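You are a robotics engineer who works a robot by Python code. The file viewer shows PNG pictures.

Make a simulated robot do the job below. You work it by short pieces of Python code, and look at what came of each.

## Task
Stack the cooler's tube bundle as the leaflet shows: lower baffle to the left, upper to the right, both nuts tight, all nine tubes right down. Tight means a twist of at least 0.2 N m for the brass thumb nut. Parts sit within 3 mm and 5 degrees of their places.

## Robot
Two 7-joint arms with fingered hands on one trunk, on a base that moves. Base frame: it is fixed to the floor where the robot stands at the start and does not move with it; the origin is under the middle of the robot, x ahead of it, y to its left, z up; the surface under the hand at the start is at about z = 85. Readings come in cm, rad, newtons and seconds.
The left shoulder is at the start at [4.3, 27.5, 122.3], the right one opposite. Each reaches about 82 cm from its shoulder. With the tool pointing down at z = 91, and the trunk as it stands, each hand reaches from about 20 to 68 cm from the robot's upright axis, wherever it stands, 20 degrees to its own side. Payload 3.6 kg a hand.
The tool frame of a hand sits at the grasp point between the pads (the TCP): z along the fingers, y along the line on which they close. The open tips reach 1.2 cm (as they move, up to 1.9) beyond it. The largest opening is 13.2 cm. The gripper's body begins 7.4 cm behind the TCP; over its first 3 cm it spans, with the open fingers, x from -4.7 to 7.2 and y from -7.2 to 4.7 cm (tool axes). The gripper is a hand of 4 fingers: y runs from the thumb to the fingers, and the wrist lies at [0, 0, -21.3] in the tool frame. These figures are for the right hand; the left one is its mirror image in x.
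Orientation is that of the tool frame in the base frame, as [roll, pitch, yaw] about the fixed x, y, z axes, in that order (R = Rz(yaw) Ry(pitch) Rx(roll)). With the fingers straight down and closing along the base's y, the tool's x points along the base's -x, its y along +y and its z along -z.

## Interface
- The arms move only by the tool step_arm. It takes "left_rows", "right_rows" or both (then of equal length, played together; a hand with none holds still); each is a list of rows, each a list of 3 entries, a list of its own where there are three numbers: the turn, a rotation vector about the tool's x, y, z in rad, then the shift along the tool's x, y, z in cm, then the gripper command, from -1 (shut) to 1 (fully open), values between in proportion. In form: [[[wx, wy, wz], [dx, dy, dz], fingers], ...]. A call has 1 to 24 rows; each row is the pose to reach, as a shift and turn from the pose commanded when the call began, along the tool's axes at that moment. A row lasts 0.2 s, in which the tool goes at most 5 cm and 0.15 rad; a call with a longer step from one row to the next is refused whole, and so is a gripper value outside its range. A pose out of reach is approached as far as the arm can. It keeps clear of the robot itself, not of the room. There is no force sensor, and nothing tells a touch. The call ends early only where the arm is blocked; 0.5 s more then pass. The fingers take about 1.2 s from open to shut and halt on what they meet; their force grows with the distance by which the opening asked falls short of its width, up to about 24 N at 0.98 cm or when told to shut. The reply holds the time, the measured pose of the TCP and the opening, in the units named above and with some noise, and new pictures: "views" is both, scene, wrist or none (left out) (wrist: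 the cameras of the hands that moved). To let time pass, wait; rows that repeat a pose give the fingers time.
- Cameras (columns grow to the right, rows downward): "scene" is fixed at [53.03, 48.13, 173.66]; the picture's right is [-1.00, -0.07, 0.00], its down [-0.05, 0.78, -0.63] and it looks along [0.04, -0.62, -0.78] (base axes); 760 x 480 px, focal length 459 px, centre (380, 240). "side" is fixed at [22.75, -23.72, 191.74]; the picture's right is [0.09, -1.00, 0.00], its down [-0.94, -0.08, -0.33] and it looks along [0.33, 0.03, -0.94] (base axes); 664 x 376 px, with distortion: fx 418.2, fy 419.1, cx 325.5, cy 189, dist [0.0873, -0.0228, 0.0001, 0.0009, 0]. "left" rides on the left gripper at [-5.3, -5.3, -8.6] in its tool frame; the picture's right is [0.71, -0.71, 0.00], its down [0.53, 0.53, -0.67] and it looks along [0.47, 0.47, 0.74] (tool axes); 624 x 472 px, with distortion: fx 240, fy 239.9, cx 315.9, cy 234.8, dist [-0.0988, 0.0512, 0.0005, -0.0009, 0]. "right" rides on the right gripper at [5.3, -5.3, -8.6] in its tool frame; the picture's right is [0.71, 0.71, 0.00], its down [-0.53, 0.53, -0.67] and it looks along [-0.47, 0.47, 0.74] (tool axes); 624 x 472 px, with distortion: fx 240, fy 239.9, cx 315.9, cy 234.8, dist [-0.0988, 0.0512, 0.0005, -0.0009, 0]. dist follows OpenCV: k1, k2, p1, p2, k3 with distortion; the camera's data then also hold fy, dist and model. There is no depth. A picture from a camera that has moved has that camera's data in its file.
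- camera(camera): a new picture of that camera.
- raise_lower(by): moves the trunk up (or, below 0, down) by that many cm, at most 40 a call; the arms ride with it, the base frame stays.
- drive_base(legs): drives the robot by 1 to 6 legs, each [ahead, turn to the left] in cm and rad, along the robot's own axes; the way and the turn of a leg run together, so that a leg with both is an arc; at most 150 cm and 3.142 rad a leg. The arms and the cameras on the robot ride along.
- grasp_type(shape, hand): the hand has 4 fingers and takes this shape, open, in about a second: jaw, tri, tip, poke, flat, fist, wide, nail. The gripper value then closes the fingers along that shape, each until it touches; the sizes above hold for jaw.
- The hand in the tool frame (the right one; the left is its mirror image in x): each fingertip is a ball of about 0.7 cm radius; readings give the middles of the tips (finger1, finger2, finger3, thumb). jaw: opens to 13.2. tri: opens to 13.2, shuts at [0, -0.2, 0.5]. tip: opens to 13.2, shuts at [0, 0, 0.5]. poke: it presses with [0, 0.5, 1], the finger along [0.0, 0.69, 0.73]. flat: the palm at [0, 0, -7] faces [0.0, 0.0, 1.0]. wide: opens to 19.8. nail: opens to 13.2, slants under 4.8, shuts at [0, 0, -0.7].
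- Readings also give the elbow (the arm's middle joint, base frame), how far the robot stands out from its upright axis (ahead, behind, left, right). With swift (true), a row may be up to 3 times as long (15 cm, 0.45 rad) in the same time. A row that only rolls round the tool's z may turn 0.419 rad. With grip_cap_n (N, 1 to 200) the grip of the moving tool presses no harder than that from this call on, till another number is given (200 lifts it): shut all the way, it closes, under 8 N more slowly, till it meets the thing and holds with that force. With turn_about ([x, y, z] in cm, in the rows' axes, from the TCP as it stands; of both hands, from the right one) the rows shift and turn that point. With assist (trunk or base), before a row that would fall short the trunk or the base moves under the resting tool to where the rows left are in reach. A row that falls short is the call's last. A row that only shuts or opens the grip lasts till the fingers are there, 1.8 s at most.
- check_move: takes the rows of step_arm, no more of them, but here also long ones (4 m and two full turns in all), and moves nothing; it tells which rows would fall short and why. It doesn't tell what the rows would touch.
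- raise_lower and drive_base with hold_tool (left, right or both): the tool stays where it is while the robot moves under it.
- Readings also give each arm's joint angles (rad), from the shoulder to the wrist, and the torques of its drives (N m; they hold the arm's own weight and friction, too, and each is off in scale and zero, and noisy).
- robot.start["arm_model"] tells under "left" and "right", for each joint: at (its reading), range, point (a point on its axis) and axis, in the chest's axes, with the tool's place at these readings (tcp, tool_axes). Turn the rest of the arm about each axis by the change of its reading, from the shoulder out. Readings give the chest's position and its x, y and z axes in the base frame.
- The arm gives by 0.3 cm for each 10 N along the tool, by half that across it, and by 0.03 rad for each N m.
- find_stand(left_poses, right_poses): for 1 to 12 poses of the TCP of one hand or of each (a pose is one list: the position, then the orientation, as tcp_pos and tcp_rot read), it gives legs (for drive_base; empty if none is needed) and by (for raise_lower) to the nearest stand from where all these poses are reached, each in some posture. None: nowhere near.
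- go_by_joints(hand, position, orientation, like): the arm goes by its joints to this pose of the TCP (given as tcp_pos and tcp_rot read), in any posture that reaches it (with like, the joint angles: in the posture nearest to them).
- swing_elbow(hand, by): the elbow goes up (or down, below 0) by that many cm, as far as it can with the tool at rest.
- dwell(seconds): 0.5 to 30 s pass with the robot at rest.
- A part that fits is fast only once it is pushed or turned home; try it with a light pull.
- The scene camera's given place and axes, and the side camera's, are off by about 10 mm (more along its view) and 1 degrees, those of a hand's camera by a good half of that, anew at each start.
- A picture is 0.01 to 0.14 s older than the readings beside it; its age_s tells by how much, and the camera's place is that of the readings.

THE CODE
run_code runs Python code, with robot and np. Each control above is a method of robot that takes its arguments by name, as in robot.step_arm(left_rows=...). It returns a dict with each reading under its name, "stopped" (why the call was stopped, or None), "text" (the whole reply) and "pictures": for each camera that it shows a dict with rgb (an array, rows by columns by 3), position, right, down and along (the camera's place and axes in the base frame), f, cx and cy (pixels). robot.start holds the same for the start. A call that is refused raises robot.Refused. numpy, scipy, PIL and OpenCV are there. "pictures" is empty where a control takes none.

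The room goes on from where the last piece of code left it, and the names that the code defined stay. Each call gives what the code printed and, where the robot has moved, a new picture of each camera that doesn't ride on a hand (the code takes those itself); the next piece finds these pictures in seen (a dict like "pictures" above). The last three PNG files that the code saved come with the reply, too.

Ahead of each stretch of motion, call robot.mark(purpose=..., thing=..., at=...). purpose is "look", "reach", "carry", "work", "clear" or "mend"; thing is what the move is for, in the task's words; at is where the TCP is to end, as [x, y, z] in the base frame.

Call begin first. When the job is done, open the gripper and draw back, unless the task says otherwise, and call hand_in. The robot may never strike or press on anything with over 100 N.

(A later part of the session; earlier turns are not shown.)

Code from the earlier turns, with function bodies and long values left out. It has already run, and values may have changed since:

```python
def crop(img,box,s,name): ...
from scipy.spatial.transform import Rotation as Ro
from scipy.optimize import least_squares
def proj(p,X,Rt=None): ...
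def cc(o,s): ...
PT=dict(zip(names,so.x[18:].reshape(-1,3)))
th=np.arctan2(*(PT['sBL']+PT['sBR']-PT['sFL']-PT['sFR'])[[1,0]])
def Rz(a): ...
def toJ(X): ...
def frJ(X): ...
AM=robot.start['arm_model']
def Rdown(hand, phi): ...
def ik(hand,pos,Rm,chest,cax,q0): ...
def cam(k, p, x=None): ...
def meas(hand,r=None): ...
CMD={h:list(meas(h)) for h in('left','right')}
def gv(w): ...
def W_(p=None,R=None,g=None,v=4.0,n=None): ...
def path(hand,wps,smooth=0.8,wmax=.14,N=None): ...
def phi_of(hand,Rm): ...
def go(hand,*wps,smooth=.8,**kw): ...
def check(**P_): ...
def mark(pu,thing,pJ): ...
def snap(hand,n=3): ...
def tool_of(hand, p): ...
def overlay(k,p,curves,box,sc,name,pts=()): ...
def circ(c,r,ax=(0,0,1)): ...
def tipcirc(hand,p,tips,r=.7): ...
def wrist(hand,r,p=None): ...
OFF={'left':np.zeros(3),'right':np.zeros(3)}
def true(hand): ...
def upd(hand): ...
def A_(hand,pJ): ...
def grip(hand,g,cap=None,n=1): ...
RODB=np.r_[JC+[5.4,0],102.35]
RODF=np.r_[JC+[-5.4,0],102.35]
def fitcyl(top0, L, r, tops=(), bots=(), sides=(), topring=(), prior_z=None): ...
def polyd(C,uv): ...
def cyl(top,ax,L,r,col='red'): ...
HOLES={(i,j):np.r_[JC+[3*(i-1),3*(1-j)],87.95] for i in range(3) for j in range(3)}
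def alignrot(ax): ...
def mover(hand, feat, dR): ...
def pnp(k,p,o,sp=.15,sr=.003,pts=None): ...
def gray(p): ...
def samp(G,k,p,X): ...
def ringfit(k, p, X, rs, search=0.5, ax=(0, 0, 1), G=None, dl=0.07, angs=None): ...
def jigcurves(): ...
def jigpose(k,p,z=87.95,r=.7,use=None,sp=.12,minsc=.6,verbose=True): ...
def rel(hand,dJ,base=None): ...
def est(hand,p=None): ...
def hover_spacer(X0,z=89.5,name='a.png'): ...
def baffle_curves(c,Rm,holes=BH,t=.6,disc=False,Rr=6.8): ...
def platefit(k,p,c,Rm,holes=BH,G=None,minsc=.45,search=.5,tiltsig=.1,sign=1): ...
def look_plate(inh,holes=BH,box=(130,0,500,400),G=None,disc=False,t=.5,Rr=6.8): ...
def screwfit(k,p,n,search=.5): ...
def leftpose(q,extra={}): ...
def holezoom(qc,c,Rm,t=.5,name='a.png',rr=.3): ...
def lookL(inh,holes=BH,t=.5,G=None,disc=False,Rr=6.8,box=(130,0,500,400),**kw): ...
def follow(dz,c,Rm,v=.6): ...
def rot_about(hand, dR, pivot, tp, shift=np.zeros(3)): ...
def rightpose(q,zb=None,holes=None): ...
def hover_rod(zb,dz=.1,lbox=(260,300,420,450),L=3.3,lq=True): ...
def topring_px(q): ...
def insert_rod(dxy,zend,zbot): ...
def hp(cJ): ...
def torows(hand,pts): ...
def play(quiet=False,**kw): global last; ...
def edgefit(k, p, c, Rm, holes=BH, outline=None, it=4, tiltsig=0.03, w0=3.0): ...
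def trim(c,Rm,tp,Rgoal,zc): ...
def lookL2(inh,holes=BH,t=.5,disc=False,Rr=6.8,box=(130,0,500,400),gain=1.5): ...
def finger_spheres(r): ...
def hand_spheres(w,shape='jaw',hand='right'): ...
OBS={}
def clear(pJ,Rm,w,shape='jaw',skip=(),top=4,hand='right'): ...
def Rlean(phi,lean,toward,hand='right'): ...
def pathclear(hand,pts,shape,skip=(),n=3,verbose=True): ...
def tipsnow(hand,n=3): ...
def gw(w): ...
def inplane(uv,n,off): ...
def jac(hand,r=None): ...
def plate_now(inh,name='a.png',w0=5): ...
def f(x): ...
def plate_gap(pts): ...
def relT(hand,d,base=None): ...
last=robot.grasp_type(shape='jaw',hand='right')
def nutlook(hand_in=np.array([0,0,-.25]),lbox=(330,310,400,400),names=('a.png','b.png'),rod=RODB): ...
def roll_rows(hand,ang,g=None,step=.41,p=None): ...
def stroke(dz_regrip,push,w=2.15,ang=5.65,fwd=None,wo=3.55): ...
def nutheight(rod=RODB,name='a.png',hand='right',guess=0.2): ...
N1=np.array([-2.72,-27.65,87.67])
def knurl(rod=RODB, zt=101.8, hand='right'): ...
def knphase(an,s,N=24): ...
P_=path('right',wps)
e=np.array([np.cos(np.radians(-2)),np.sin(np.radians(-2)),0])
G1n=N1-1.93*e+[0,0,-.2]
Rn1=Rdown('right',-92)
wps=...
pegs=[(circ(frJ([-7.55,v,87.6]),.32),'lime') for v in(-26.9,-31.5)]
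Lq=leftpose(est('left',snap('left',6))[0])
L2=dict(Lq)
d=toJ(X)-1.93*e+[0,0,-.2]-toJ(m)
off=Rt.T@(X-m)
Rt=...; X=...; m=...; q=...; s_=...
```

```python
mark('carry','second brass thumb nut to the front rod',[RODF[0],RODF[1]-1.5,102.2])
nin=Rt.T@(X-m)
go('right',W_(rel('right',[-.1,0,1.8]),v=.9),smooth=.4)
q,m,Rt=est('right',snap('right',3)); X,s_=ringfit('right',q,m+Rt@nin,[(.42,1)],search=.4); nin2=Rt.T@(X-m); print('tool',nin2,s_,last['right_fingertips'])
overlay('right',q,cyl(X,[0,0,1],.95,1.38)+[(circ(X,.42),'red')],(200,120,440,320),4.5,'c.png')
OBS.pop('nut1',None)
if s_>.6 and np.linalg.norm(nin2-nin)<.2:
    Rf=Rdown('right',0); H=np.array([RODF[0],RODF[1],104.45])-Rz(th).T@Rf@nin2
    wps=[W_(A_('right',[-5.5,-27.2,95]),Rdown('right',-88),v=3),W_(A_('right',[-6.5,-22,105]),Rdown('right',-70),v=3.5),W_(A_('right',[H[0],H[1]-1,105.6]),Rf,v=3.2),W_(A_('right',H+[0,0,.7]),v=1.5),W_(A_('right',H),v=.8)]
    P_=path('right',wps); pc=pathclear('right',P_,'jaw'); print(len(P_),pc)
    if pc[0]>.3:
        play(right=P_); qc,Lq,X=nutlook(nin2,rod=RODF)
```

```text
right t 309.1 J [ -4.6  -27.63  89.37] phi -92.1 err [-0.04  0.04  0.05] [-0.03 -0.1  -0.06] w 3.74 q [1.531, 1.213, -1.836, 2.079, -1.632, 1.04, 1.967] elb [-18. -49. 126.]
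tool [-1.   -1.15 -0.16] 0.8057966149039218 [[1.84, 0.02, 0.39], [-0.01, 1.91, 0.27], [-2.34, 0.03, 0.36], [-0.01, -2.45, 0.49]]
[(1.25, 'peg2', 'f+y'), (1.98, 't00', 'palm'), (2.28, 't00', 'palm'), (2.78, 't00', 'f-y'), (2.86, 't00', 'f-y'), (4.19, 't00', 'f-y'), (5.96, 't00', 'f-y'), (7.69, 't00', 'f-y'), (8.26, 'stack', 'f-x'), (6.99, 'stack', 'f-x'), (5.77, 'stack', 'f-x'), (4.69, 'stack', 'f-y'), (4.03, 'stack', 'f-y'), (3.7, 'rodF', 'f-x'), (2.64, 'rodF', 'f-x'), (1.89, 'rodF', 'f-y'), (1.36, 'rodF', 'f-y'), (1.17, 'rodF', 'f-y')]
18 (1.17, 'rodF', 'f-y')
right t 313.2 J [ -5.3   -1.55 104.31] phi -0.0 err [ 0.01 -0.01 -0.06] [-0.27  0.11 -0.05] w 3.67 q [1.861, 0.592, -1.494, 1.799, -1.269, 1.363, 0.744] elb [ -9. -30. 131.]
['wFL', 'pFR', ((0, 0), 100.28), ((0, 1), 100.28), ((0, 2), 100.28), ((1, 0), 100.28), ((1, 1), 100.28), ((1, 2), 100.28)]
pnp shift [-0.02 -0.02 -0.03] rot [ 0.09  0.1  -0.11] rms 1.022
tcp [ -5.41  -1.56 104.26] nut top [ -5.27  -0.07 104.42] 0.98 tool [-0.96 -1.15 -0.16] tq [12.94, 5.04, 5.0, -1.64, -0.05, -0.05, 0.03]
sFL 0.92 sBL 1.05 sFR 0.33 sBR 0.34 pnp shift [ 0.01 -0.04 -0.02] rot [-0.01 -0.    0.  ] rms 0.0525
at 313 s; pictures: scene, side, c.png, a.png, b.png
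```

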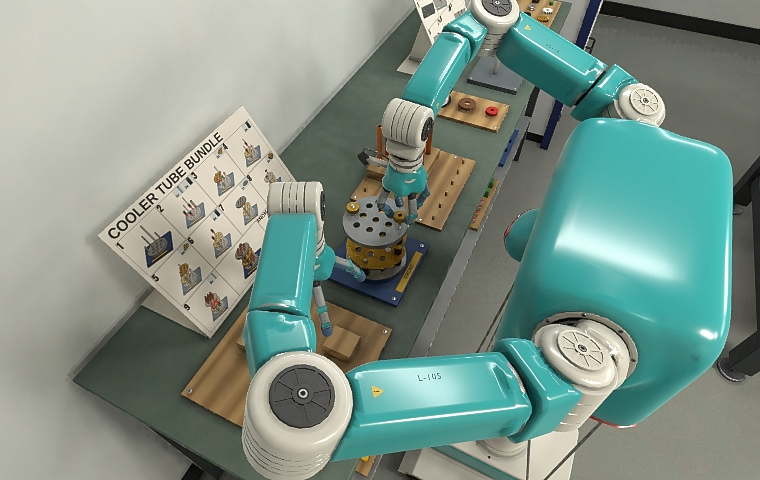

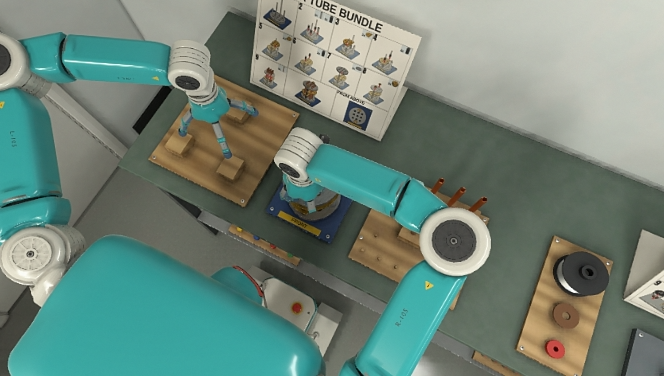

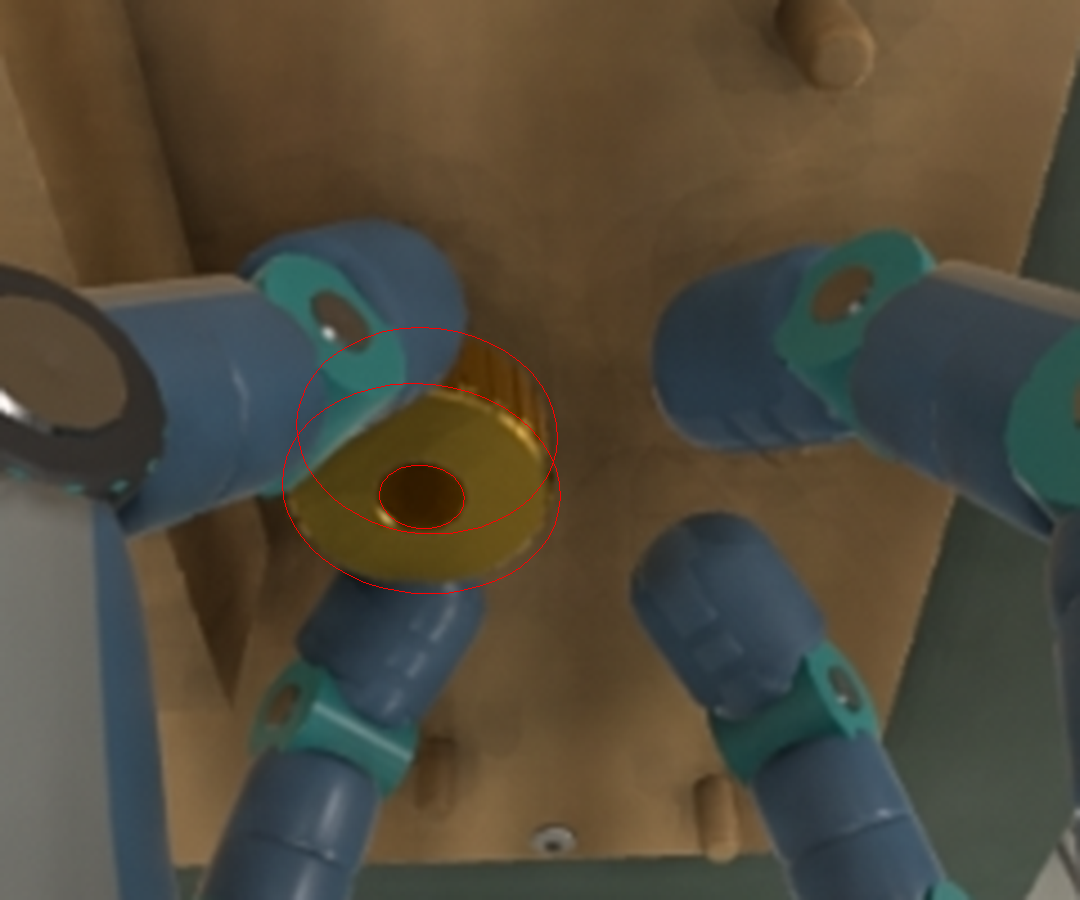

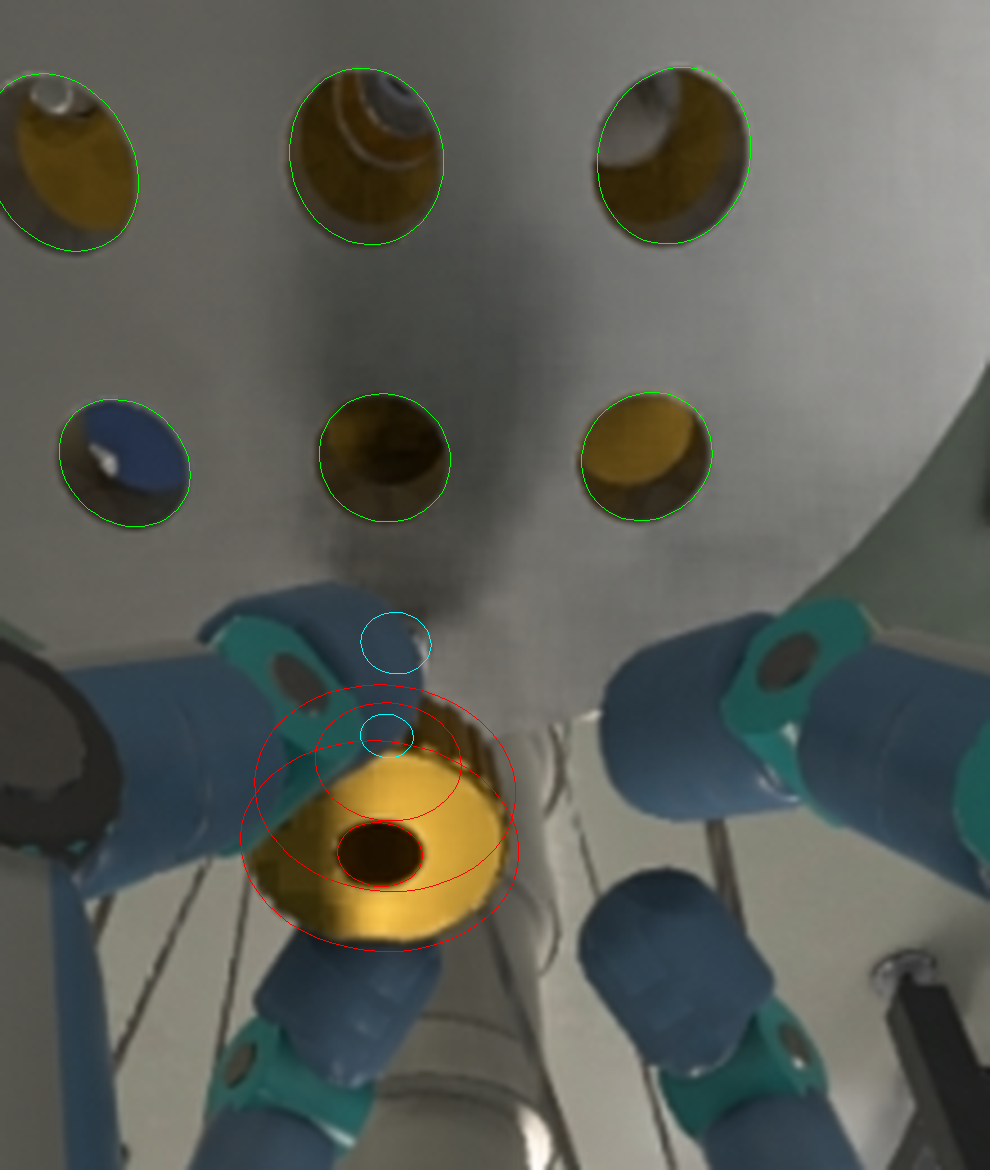

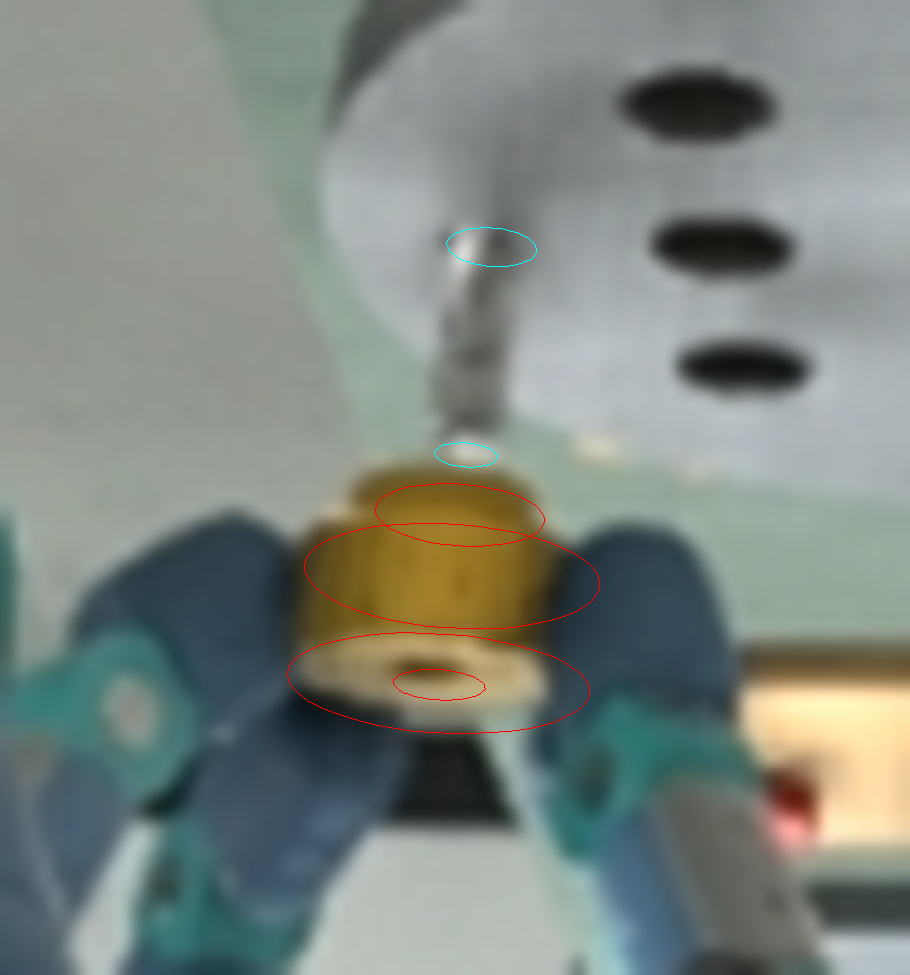

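```python
u0=proj(Lq,frJ(RODF),cam('left',Lq))[0].round().astype(int); b0=cc((u0[0]-35,u0[1]-35),13); b=lambda x,y:b0(x-1,y+3); a=cc((210,40),4.5)
def f(x):
    t=x[:3]; ax=np.array([x[3],x[4],1.]); ax/=np.linalg.norm(ax); out=[]
    out+=list(proj(qc,t,cam('right',qc))[0]-a(380,854))+list(proj(Lq,t,cam('left',Lq))[0]-b(425,669))
    C=proj(qc,circ(t,x[5],ax),cam('right',qc)); out+=[polyd(C,a(*p)) for p in[(505,845),(440,930),(380,942),(300,925),(400,753),(460,768)]]
    C=proj(Lq,circ(t,x[5],ax),cam('left',Lq)); out+=[polyd(C,b(*p)) for p in[(298,660),(420,637),(440,722)]]
    C=proj(Lq,circ(t-1.5*ax,x[6],ax),cam('left',Lq)); out+=[polyd(C,b(*p)) for p in[(350,500),(440,466),(533,503)]]
    return out
so=least_squares(f,np.r_[X,0,0,1.3,.87]); x=so.x; ax=np.array([x[3],x[4],1.]); ax/=np.linalg.norm(ax); t=x[:3]
print('top',toJ(t),'bot',toJ(t-1.5*ax),'tilt',np.degrees(ax@Rz(th))[:2],x[5:],so.fun.round(1))
```

```text
top [ -5.33  -0.06 104.34] bot [ -5.35   0.04 102.85] tilt [ 0.77 -3.97] [1.27 0.91] [-0.   0.1  0.8  0.3 -0.1 -0.4 -0.5  0.3 -0.4  0.8  0.  -0.1  1.1  0.4  0.5 -0.9]
at 313 s; pictures: none, as the robot has not moved
```

```python
tp=tool_of('right',qc)[0]; axc=Rz(th)@np.array([0,-np.radians(3),1]); axc/=np.linalg.norm(axc)
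pn,Rn=rot_about('right',alignrot(axc),frJ([-5.44,.03,102.82]),tp,shift=Rz(th)@np.array([.16,-.05,0]))
go('right',W_(rel('right',[0,0,-.2],pn),Rn,n=1.5),W_(rel('right',[0,0,-1.2],pn),v=.35),smooth=.5)
qc,Lq,X=nutlook(np.array([-1.05,-1.2,-.05]),rod=RODF)
```

```text
right t 314.9 J [ -5.2   -1.47 103.34] phi 0.1 err [-0.06  0.04  0.09] [0.1  0.06 0.09] w 3.82 q [1.861, 0.55, -1.518, 1.77, -1.279, 1.384, 0.749] elb [ -9. -28. 131.]
['wFL', 'pFR', ((0, 0), 100.28), ((0, 1), 100.28), ((0, 2), 100.28), ((1, 0), 100.28), ((1, 1), 100.28), ((1, 2), 100.28)]
pnp shift [ 0.03 -0.04 -0.09] rot [ 0.25  0.17 -0.04] rms 0.9414999999999999
tcp [ -5.28  -1.51 103.13] nut top [ -5.21   0.06 103.1 ] 0.99 tool [-1.07 -1.16 -0.05] tq [13.13, 5.14, 5.05, -1.9, -0.11, -0.05, 0.0]
sFL 0.86 sBL 1.02 sFR 0.33 sBR 0.34 pnp shift [ 0.01 -0.04 -0.02] rot [-0.01 -0.01 -0.  ] rms 0.055999999999999994
at 315 s; pictures: scene, side, a.png, b.png
```

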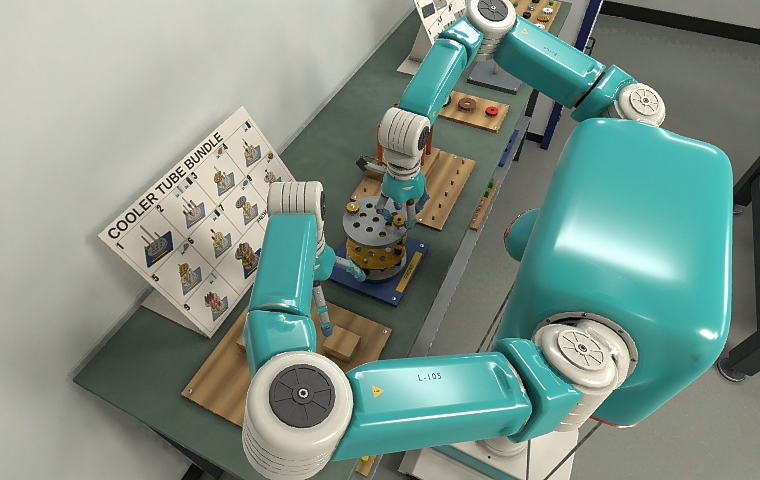

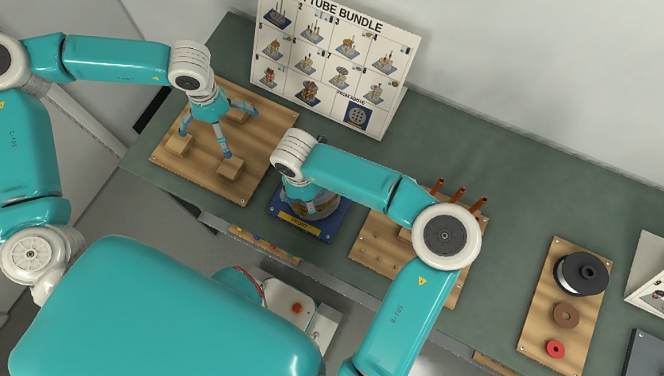

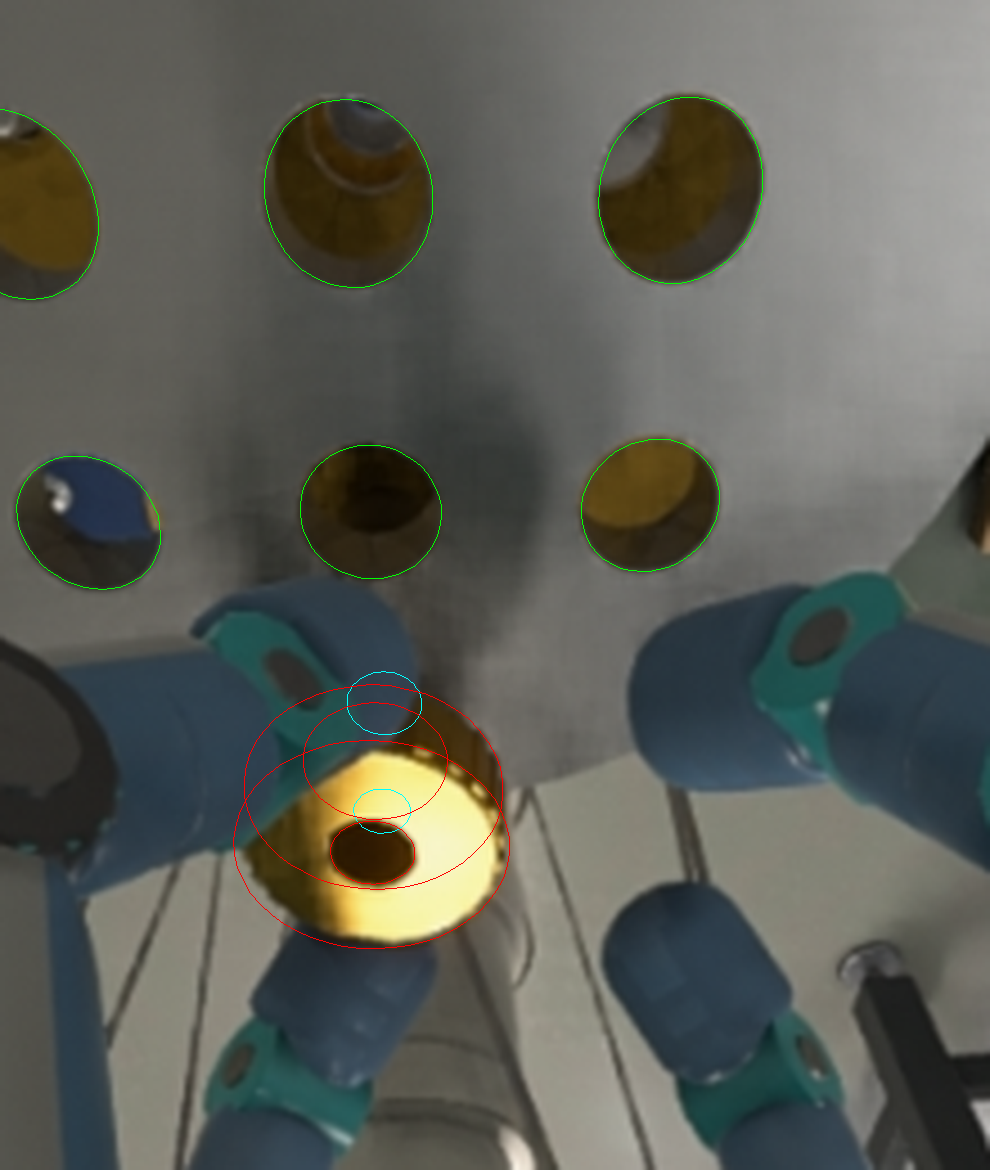

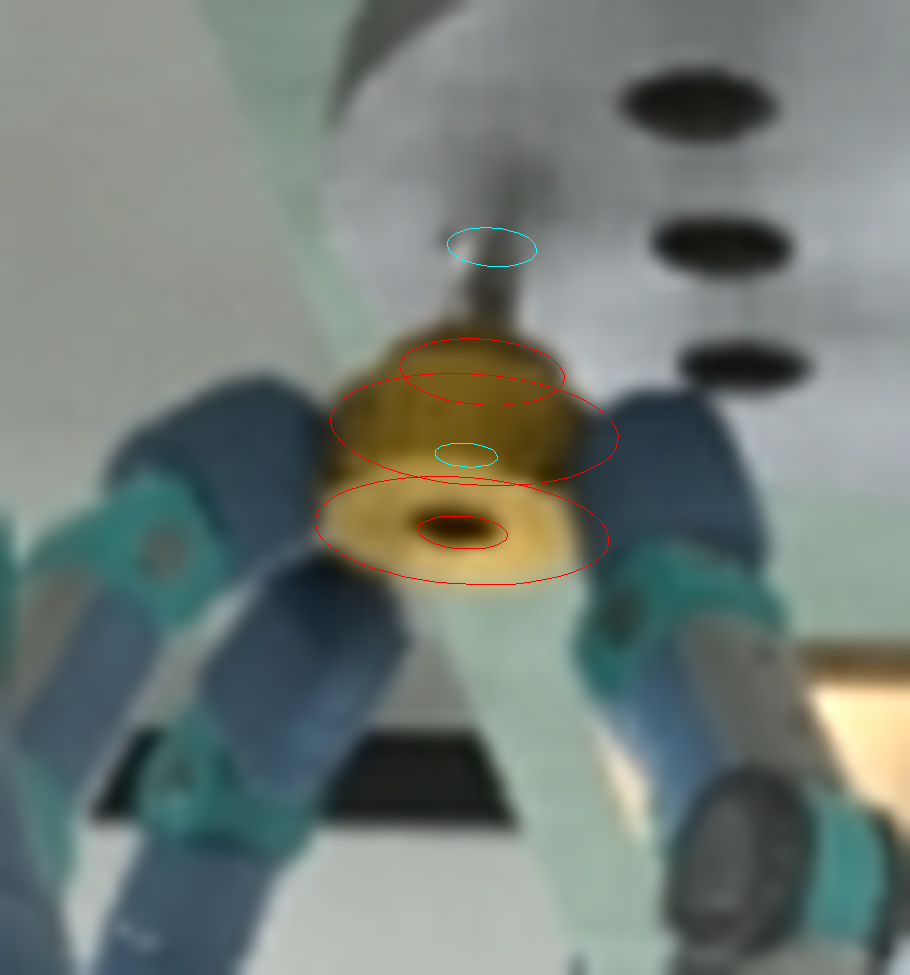

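```python
go('right',W_(rel('right',[0,-.06,-.74]),v=.35),smooth=.4)
print(last['right_joint torques'])
mark('work','second brass thumb nut: screw it down',[RODF[0],RODF[1],101.6])
m0=toJ(CMD['right'][0]+OFF['right'])
go('right',W_(g=gv(4.6),n=1.5),W_(A_('right',[RODF[0],RODF[1],102.08]),Rdown('right',0),gv(3.9),n=2.5),smooth=.4)
h0=nutheight(RODF,guess=0,name='a.png')
```

```text
right t 316.0 J [ -5.14  -1.51 102.74] phi 0.0 err [0.   0.06 0.23] [0.06 0.1  0.03] w 3.69 q [1.85, 0.55, -1.527, 1.775, -1.292, 1.374, 0.752] elb [ -9. -29. 130.]
[13.64, 5.37, 5.17, -2.1, -0.15, 0.07, 0.0]
right t 317.5 J [ -5.39  -0.   102.34] phi 0.0 err [-0.19  0.02  0.18] [0.15 0.1  0.01] w 3.85 q [1.836, 0.531, -1.511, 1.765, -1.306, 1.333, 0.763] elb [ -9. -28. 130.]
tip [ -5.2   -0.07 102.35] 0.98 nut ring 0.96 rod stands out -0.054 side 0.025 nut top in tool -0.21
at 318 s; pictures: scene, side, a.png
```

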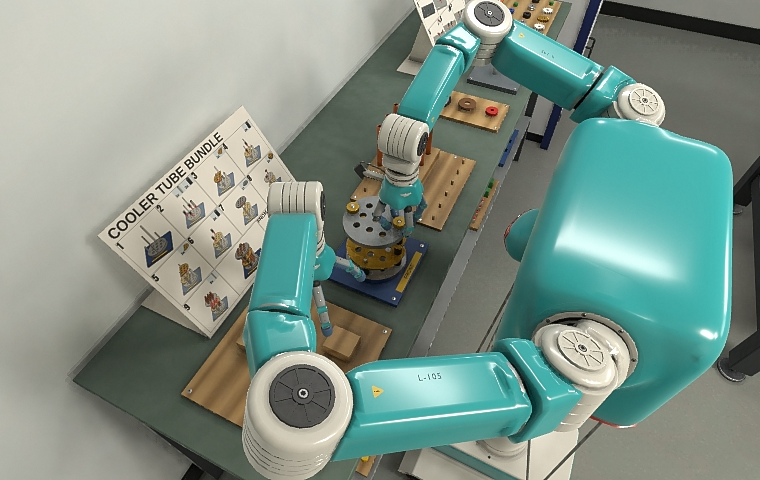

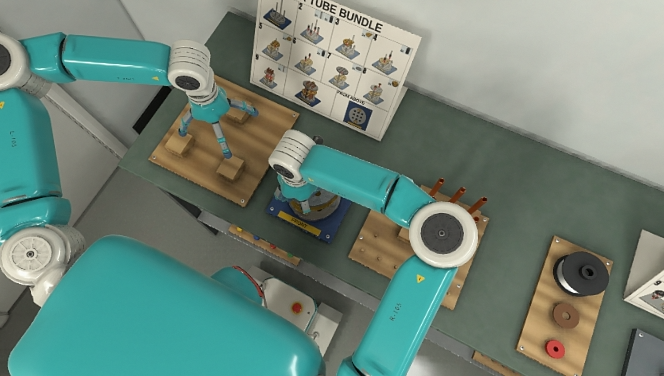

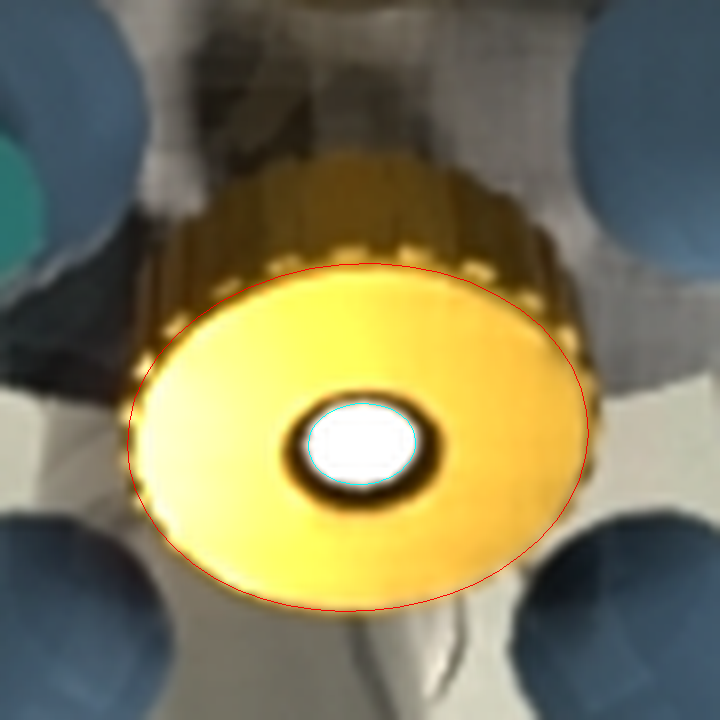

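```python
p1=rel('right',[.08,-.03,-.05]); rows=[(p1,CMD['right'][1],gv(3.6))]+roll_rows('right',-3.6,gv(3.6),p=p1); Rb=rows[-1][1]
rows+=[(p1,Rb,gv(2.15)),(rel('right',[0,0,-.25],p1),Rb,gv(2.15))]
play(right=rows); print(last['right_joint torques'])
play(right=roll_rows('right',5.65)); print(last['right_joint torques'])
h1=nutheight(RODF,guess=.05,name='a.png')
```

```text
right t 321.3 J [ -5.15   0.08 102.17] phi -153.9 err [-0.03  0.13  0.31] [ 0.11  0.21 -0.16] w 2.46 q [1.658, 0.503, -1.318, 1.759, -1.45, 1.517, -2.803] elb [ -8. -29. 125.]
[12.42, 4.06, 4.28, -0.81, 0.08, 0.25, -0.04]
right t 324.6 J [ -5.13  -0.11 102.09] phi -117.9 err [-0.01 -0.06  0.23] [ 0.12 -0.08 -0.4 ] w 2.5 q [1.997, 0.522, -1.717, 1.765, -1.162, 1.148, 2.756] elb [-10. -27. 134.]
[12.26, 4.45, 2.99, -2.25, 0.06, 0.39, 0.03]
tip [ -5.23  -0.02 102.35] 0.88 nut ring 0.89 rod stands out 0.109 side 0.000 nut top in tool -0.35
at 325 s; pictures: scene, side, a.png
```

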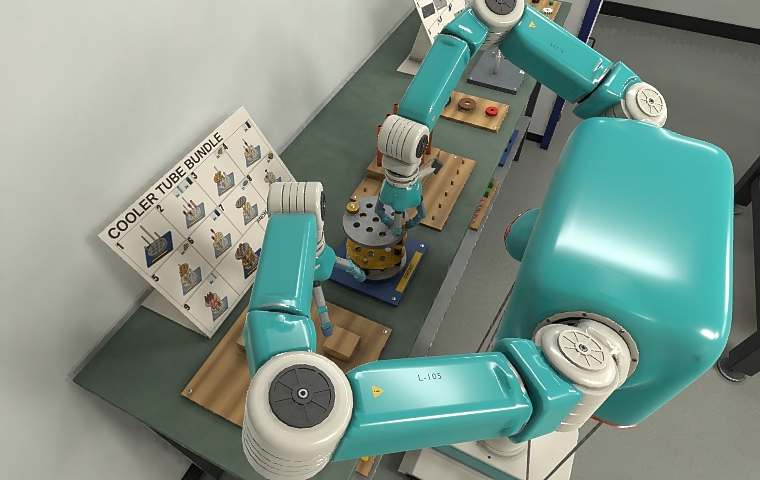

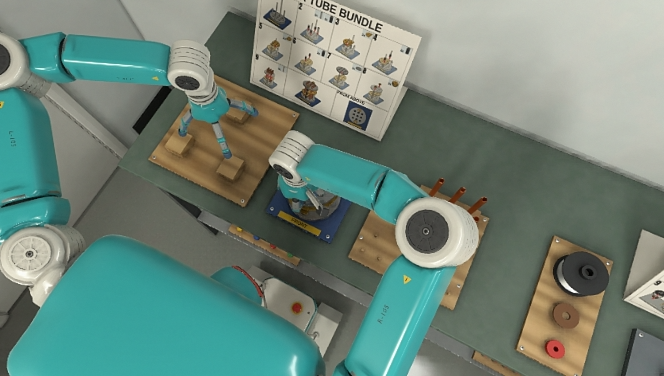

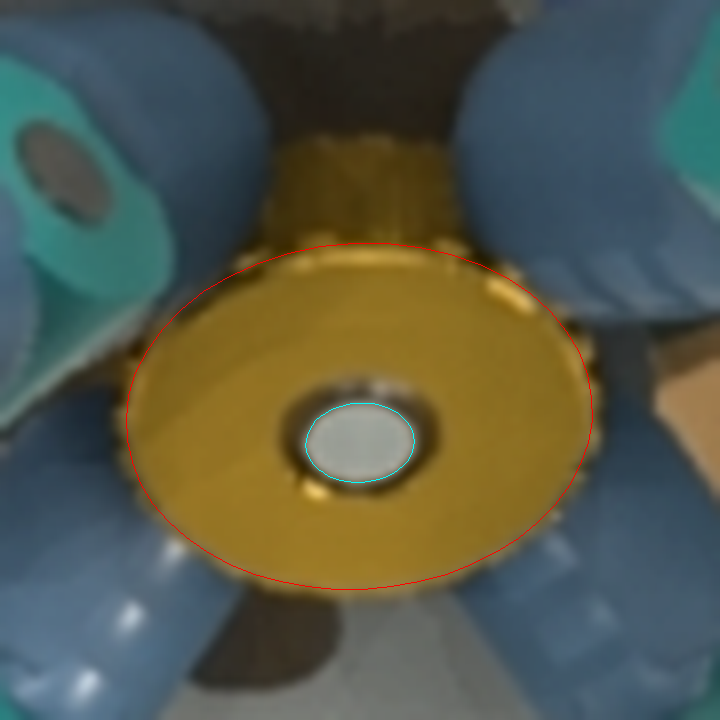

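```python
h0=h1
for i in range(3):
    stroke(0.0 if i==0 else -.11,0,w=2.25)
    h1=nutheight(RODF,name='abc'[i]+'.png',guess=h0+.11)
    if last['right_joint torques'][6]>.14 or h1-h0<.05: break
    h0=h1
```

```text
right t 333.8 J [ -5.2    0.07 101.95] phi -117.5 err [-0.08  0.12  0.09] [0.11 0.15 0.  ] w 2.55 q [1.99, 0.522, -1.707, 1.763, -1.166, 1.157, 2.749] elb [-11. -27. 134.]
tq [13.36, 4.99, 5.34, -0.92, 0.0, 0.26, 0.0] -> [13.56, 5.54, 5.51, -2.57, 0.16, -0.14, -0.01] w 2.63 [[1.69, 0.02, 0.4], [-0.02, 1.68, 0.43], [-1.68, 0.01, 0.35], [0.02, -1.66, 0.4]]
tip [ -5.28   0.   102.35] 0.67 nut ring 0.87 rod stands out 0.235 side -0.002 nut top in tool -0.27
right t 342.8 J [ -5.1   -0.07 101.7 ] phi -117.6 err [ 0.02 -0.02 -0.05] [-0.07 -0.26 -0.11] w 2.47 q [1.974, 0.524, -1.686, 1.766, -1.189, 1.178, 2.765] elb [-10. -27. 133.]
tq [12.93, 4.53, 4.68, -0.77, 0.11, 0.21, -0.03] -> [13.04, 4.31, 5.14, -2.41, 0.28, -0.06, 0.0] w 2.41 [[1.68, 0.02, 0.4], [-0.04, 1.78, 0.51], [-1.8, -0.05, 0.4], [-0.01, -1.64, 0.4]]
tip [ -5.23   0.01 102.35] 0.54 nut ring 0.84 rod stands out 0.372 side -0.008 nut top in tool -0.29
right t 352.3 J [ -5.2   -0.02 101.58] phi -117.7 err [-0.08  0.03 -0.06] [ 0.16 -0.01 -0.29] w 2.63 q [1.965, 0.52, -1.693, 1.766, -1.196, 1.166, 2.77] elb [-10. -27. 133.]
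tq [14.88, 3.52, 6.26, -1.01, 0.29, 0.03, -0.05] -> [15.09, 6.29, 5.4, -3.39, -0.07, 0.41, 0.02] w 2.66 [[1.68, 0.02, 0.4], [-0.01, 1.74, 0.38], [-1.72, 0.02, 0.34], [0.01, -1.75, 0.48]]
tip [ -5.28   0.03 102.35] 0.5 nut ring 0.85 rod stands out 0.486 side -0.000 nut top in tool -0.33
at 352 s; pictures: scene, side, a.png, b.png, c.png
```

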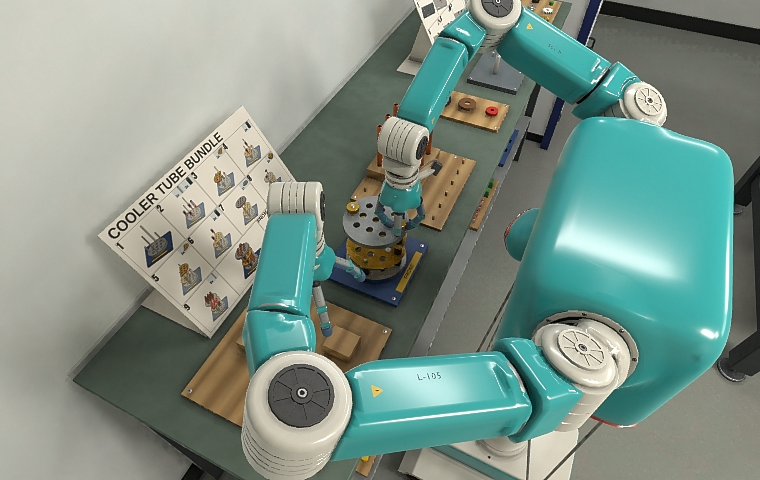

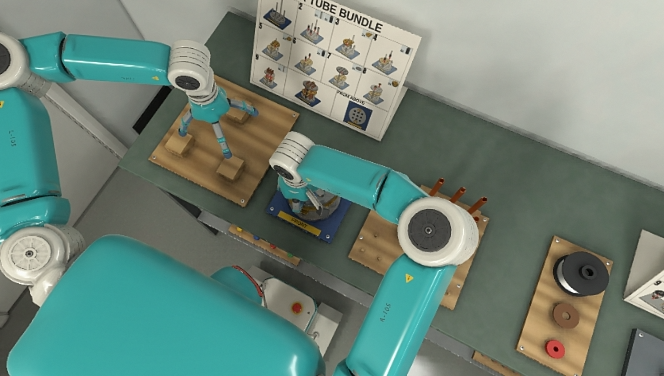

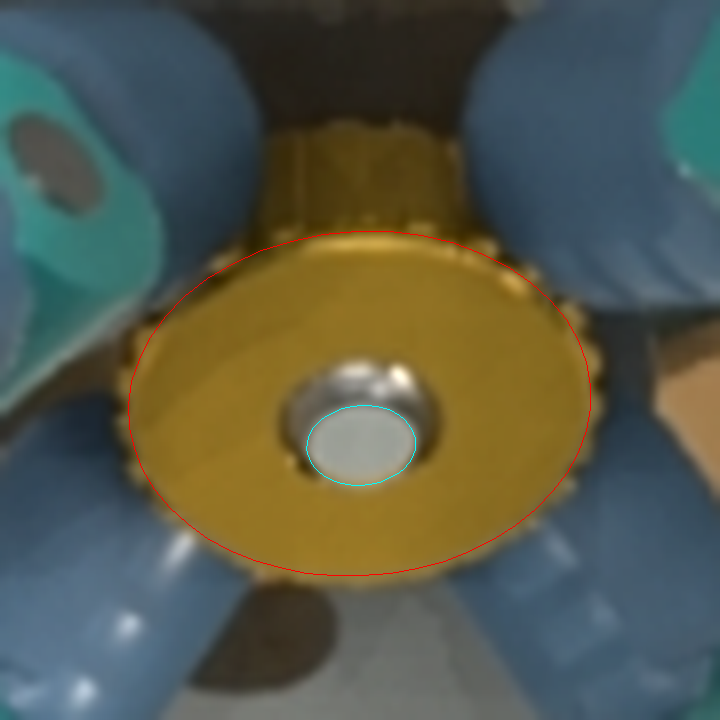

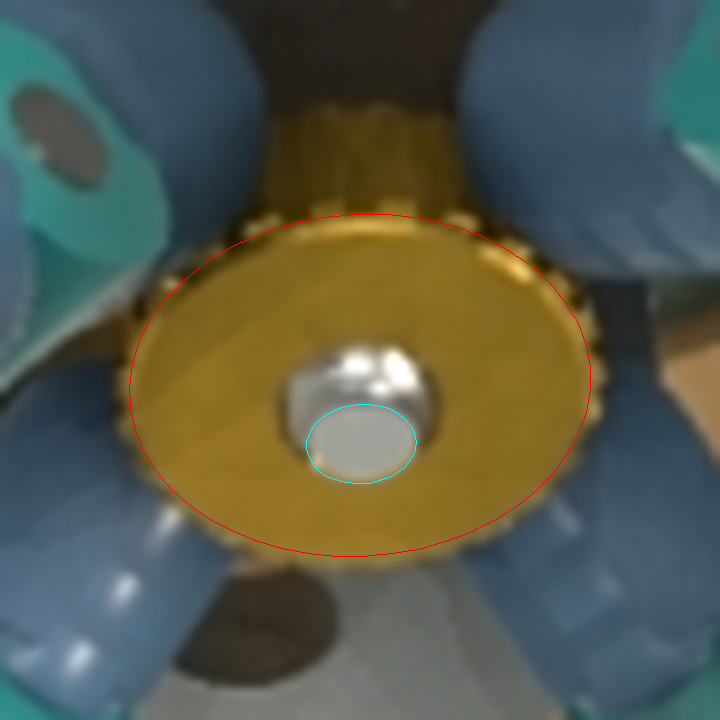

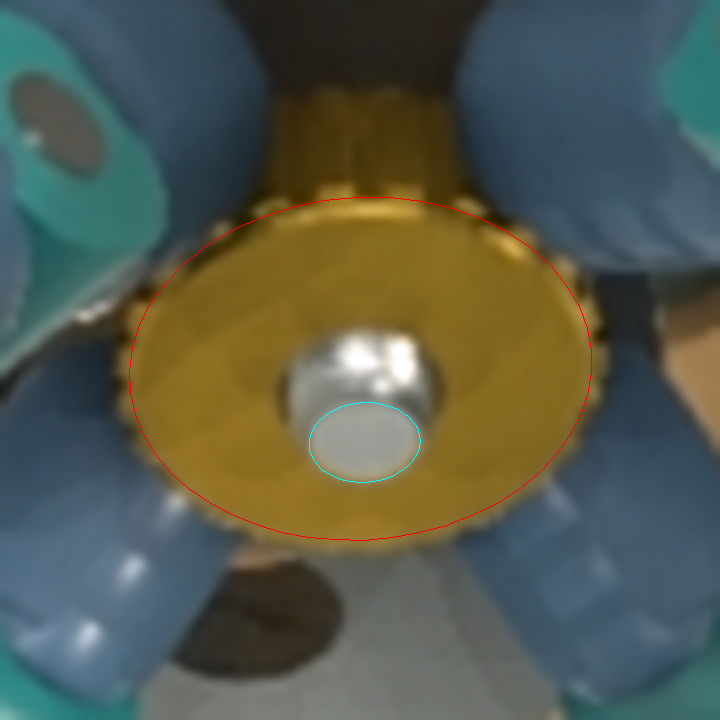

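```python
mark('work','second brass thumb nut: tighten',[RODF[0],RODF[1],101.55])
stroke(-.04,0,w=0.0,fwd=0)
play(right=roll_rows('right',2.0),quiet=True); print('2.0',last['right_joint torques'][6])
tot=2.0; hi=0
for i in range(9):
    st=.4 if hi==0 and last['right_joint torques'][6]<.12 else .2
    play(right=roll_rows('right',st),quiet=True); tot+=st
    an,s,q=knurl(RODF); tq=last['right_joint torques'][6]
    print(round(tot,2),'tq7',tq,'w',last['right_gripper_width'],'phase',knphase(an,s),'phi %.0f'%phi_of('right',CMD['right'][1]),'lag',np.degrees(Ro.from_matrix(CMD['right'][1].T@meas('right')[1]).as_rotvec()[2]).round(2))
    hi+=tq>.2
    if hi>=4 or tot>5.3: break
nutheight(RODF,guess=.52,name='a.png')
```

```text
tq [14.18, 4.47, 5.86, -1.17, -0.06, 0.24, -0.02] -> [14.18, 4.47, 5.86, -1.17, -0.06, 0.24, -0.02] w 2.26 [[1.59, 0.0, 0.51], [-0.01, 1.74, 0.38], [-1.62, 0.02, 0.31], [0.01, -1.54, 0.35]]
2.0 0.04
2.4 tq7 0.04 w 2.26 phase (7.5, 45.6) phi 69 lag 0.45
2.8 tq7 0.09 w 2.26 phase (0.3, 50.4) phi 46 lag 0.28
3.2 tq7 0.09 w 2.27 phase (-6.7, 102.0) phi 23 lag 0.05
3.6 tq7 0.1 w 2.27 phase (0.7, 93.5) phi -0 lag -0.07
4.0 tq7 0.21 w 2.27 phase (-6.3, 63.6) phi -23 lag -0.3
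4.2 tq7 0.23 w 2.27 phase (-1.6, 125.8) phi -34 lag -0.35
4.4 tq7 0.31 w 2.27 phase (2.9, 69.4) phi -46 lag -0.35
4.6 tq7 0.38 w 2.28 phase (-6.4, 125.5) phi -57 lag -0.58
tip [ -5.31   0.   102.35] 0.62 nut ring 0.91 rod stands out 0.520 side -0.009 nut top in tool -0.32
at 364 s; pictures: scene, side, a.png
```

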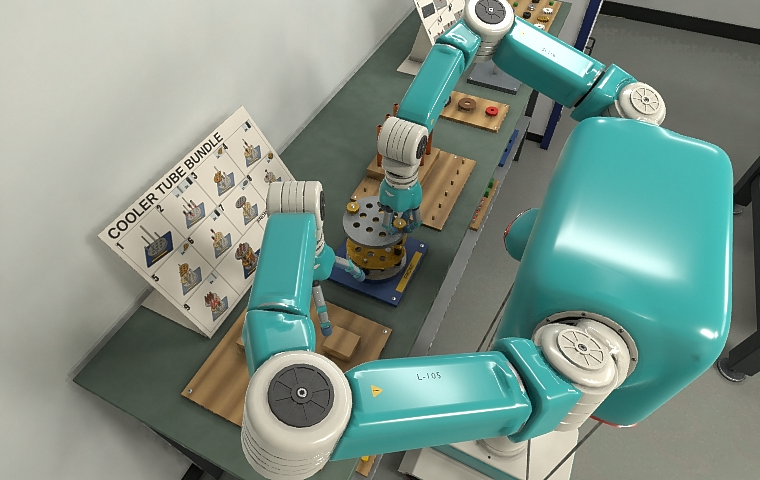

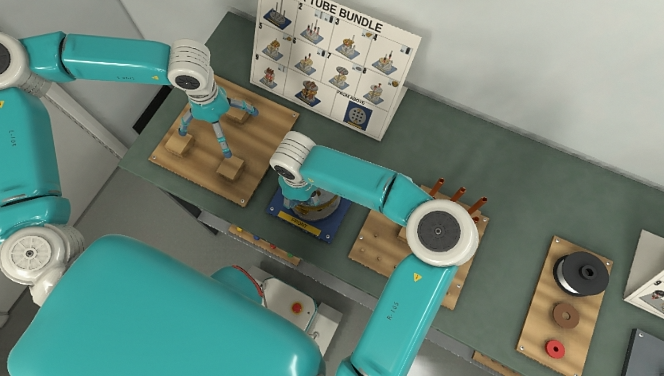

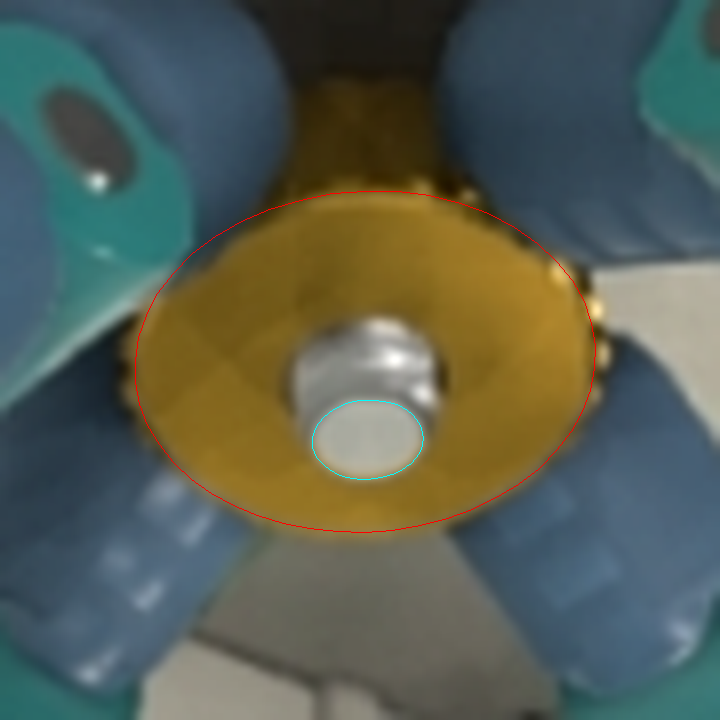

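```python
OBS['nutF']=('cyl',RODF[0],RODF[1],1.4,100.2,101.9)
print(AM['right']['range']); print(HOLES)
chest=np.array(last['chest position']); cax=np.array(last['chest axes']); q0=np.array(last['right_joint angles'])
for nm,pJ in [('t00',[2.18,-27,101]),('t00up',[2.18,-27,118.5]),('t22',[12.2,-37,101]),('t22up',[12.2,-37,118.5]),('t20up',[12.2,-27,118.5]),('h20',[3.1,3,118.5]),('h02',[-2.9,-3,118.5]),('h20dn',[3.1,3,101.5])]:
    t=robot.check_move(right_rows=torows('right',[(A_('right',pJ),Rdown('right',0),0)]))['text']
    qq,er,el=ik('right',frJ(pJ),Rdown('right',0),chest,cax,q0); print(nm,t.split('\n')[0][:150],qq.round(2),round(er,2))
```

```text
[[-1.15192, 2.96706], [-0.40143, 2.56563], [-2.56563, 2.56563], [0.03491, 2.51327], [-2.86234, 2.86234], [-2.00713, 2.00713], [-3.00197, 3.00197]]
{(0, 0): array([-2.88,  2.98, 87.95]), (0, 1): array([-2.88, -0.02, 87.95]), (0, 2): array([-2.88, -3.02, 87.95]), (1, 0): array([ 0.12,  2.98, 87.95]), (1, 1): array([ 0.12, -0.02, 87.95]), (1, 2): array([ 0.12, -3.02, 87.95]), (2, 0): array([ 3.12,  2.98, 87.95]), (2, 1): array([ 3.12, -0.02, 87.95]), (2, 2): array([ 3.12, -3.02, 87.95])}
t00 every row is in reach [ 1.65  1.2  -1.61  1.84 -1.35  1.32  0.14] 0.0
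t00up every row is in reach [ 1.84  1.21 -1.36  1.65 -1.16  1.74  0.07] 0.0
t22 every row is in reach [ 1.56  1.1  -1.58  1.25 -1.31  1.41 -0.36] 0.0
t22up every row is in reach [ 1.83  1.07 -1.49  1.01 -1.26  1.78 -0.46] 0.0
t20up every row is in reach [ 1.85  0.94 -1.45  1.1  -1.23  1.77 -0.23] 0.0
h20 every row is in reach [ 2.01  0.38 -1.33  1.09 -1.16  1.72  0.37] 0.0
h02 every row is in reach [ 1.97  0.65 -1.28  1.57 -1.12  1.68  0.59] 0.0
h20dn every row is in reach [ 1.79  0.36 -1.51  1.31 -1.31  1.4   0.48] 0.0
at 364 s; pictures: scene, side
```

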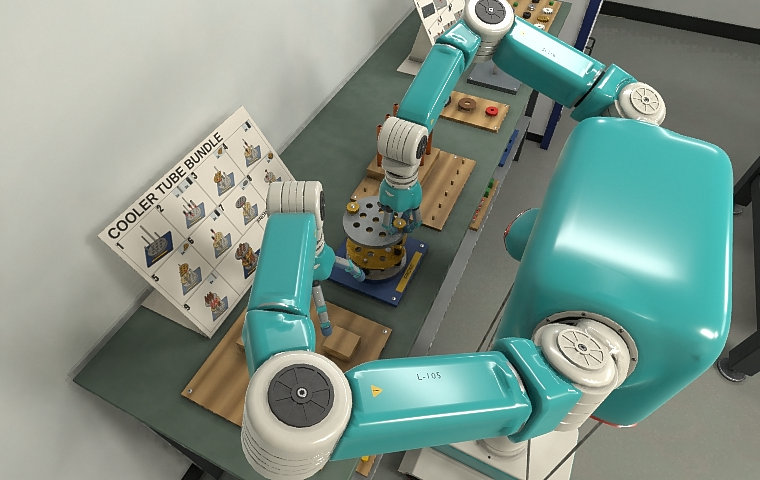

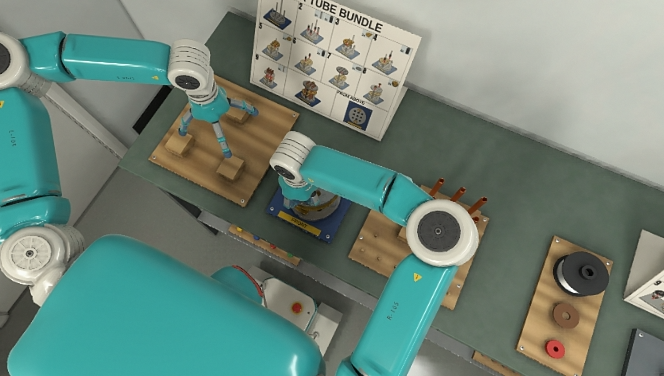

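```python
R0=Rdown('right',0)
mark('clear','second brass thumb nut',[RODF[0],RODF[1],105.5])
play(right=[(CMD['right'][0],CMD['right'][1],gv(3.7))],quiet=True)
T0=toJ(PT['t00'])
mark('reach','tube 1',[T0[0],T0[1],101.2])
wps=[W_(rel('right',[0,0,3.6]),v=2.5),W_(A_('right',[T0[0]-.5,T0[1]+3,105.6]),R0,gv(2.6)),W_(A_('right',[T0[0],T0[1],103.7]),v=1.5)]
P_=path('right',wps); print(len(P_),pathclear('right',P_,'jaw',skip=('nutF','rodF')))
play(right=P_)
def tubelook(T,name='a.png',search=.5):
    q,m,Rt=est('right',snap('right',4)); X,s_=ringfit('right',q,frJ(T),[(.47,1)],search=search,dl=.07); print('tube',toJ(X),round(s_,2),'hand',toJ(m),'tool',Rt.T@(X-m),last['right_fingertips'])
    if name: overlay('right',q,tipcirc('right',q,last['right_fingertips'])+[(circ(X,.6),'red'),(circ(X,.47),'red'),(circ([X[0],X[1],89.2],.6),'red')],(200,60,440,330),4.5,name)
    return q,m,Rt,X
q,m,Rt,X=tubelook(T0)
```

```text
[(0.34, 'stack', 'f+x'), (1.47, 'stack', 'f+x'), (3.01, 'stack', 'f+x'), (3.72, 'stack', 'f-x'), (3.81, 'stack', 'f-x'), (4.03, 'stack', 'f-x'), (5.6, 'stack', 'f-x'), (6.04, 't00', 'f+x'), (3.87, 't00', 'f+x'), (2.51, 't00', 'f+x'), (1.7, 't00', 'f+x'), (1.25, 't00', 'f+x'), (1.23, 't00', 'f+x')]
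13 (0.34, 'stack', 'f+x')
right t 368.9 J [  2.17 -27.06 103.9 ] phi -0.2 err [-0.05 -0.06  0.12] [-0.27  0.02 -0.16] w 2.56 q [1.639, 1.215, -1.499, 1.836, -1.335, 1.433, 0.138] elb [-17. -48. 129.]
tube [  2.22 -27.07 101.74] 0.96 hand [  2.13 -27.02 103.77] tool [ 0.09 -0.03  2.03] [[1.96, 0.0, 0.45], [-0.01, 1.98, 0.46], [-1.84, 0.03, 0.55], [-0.07, -2.0, 0.45]]
at 369 s; pictures: scene, side, a.png
```

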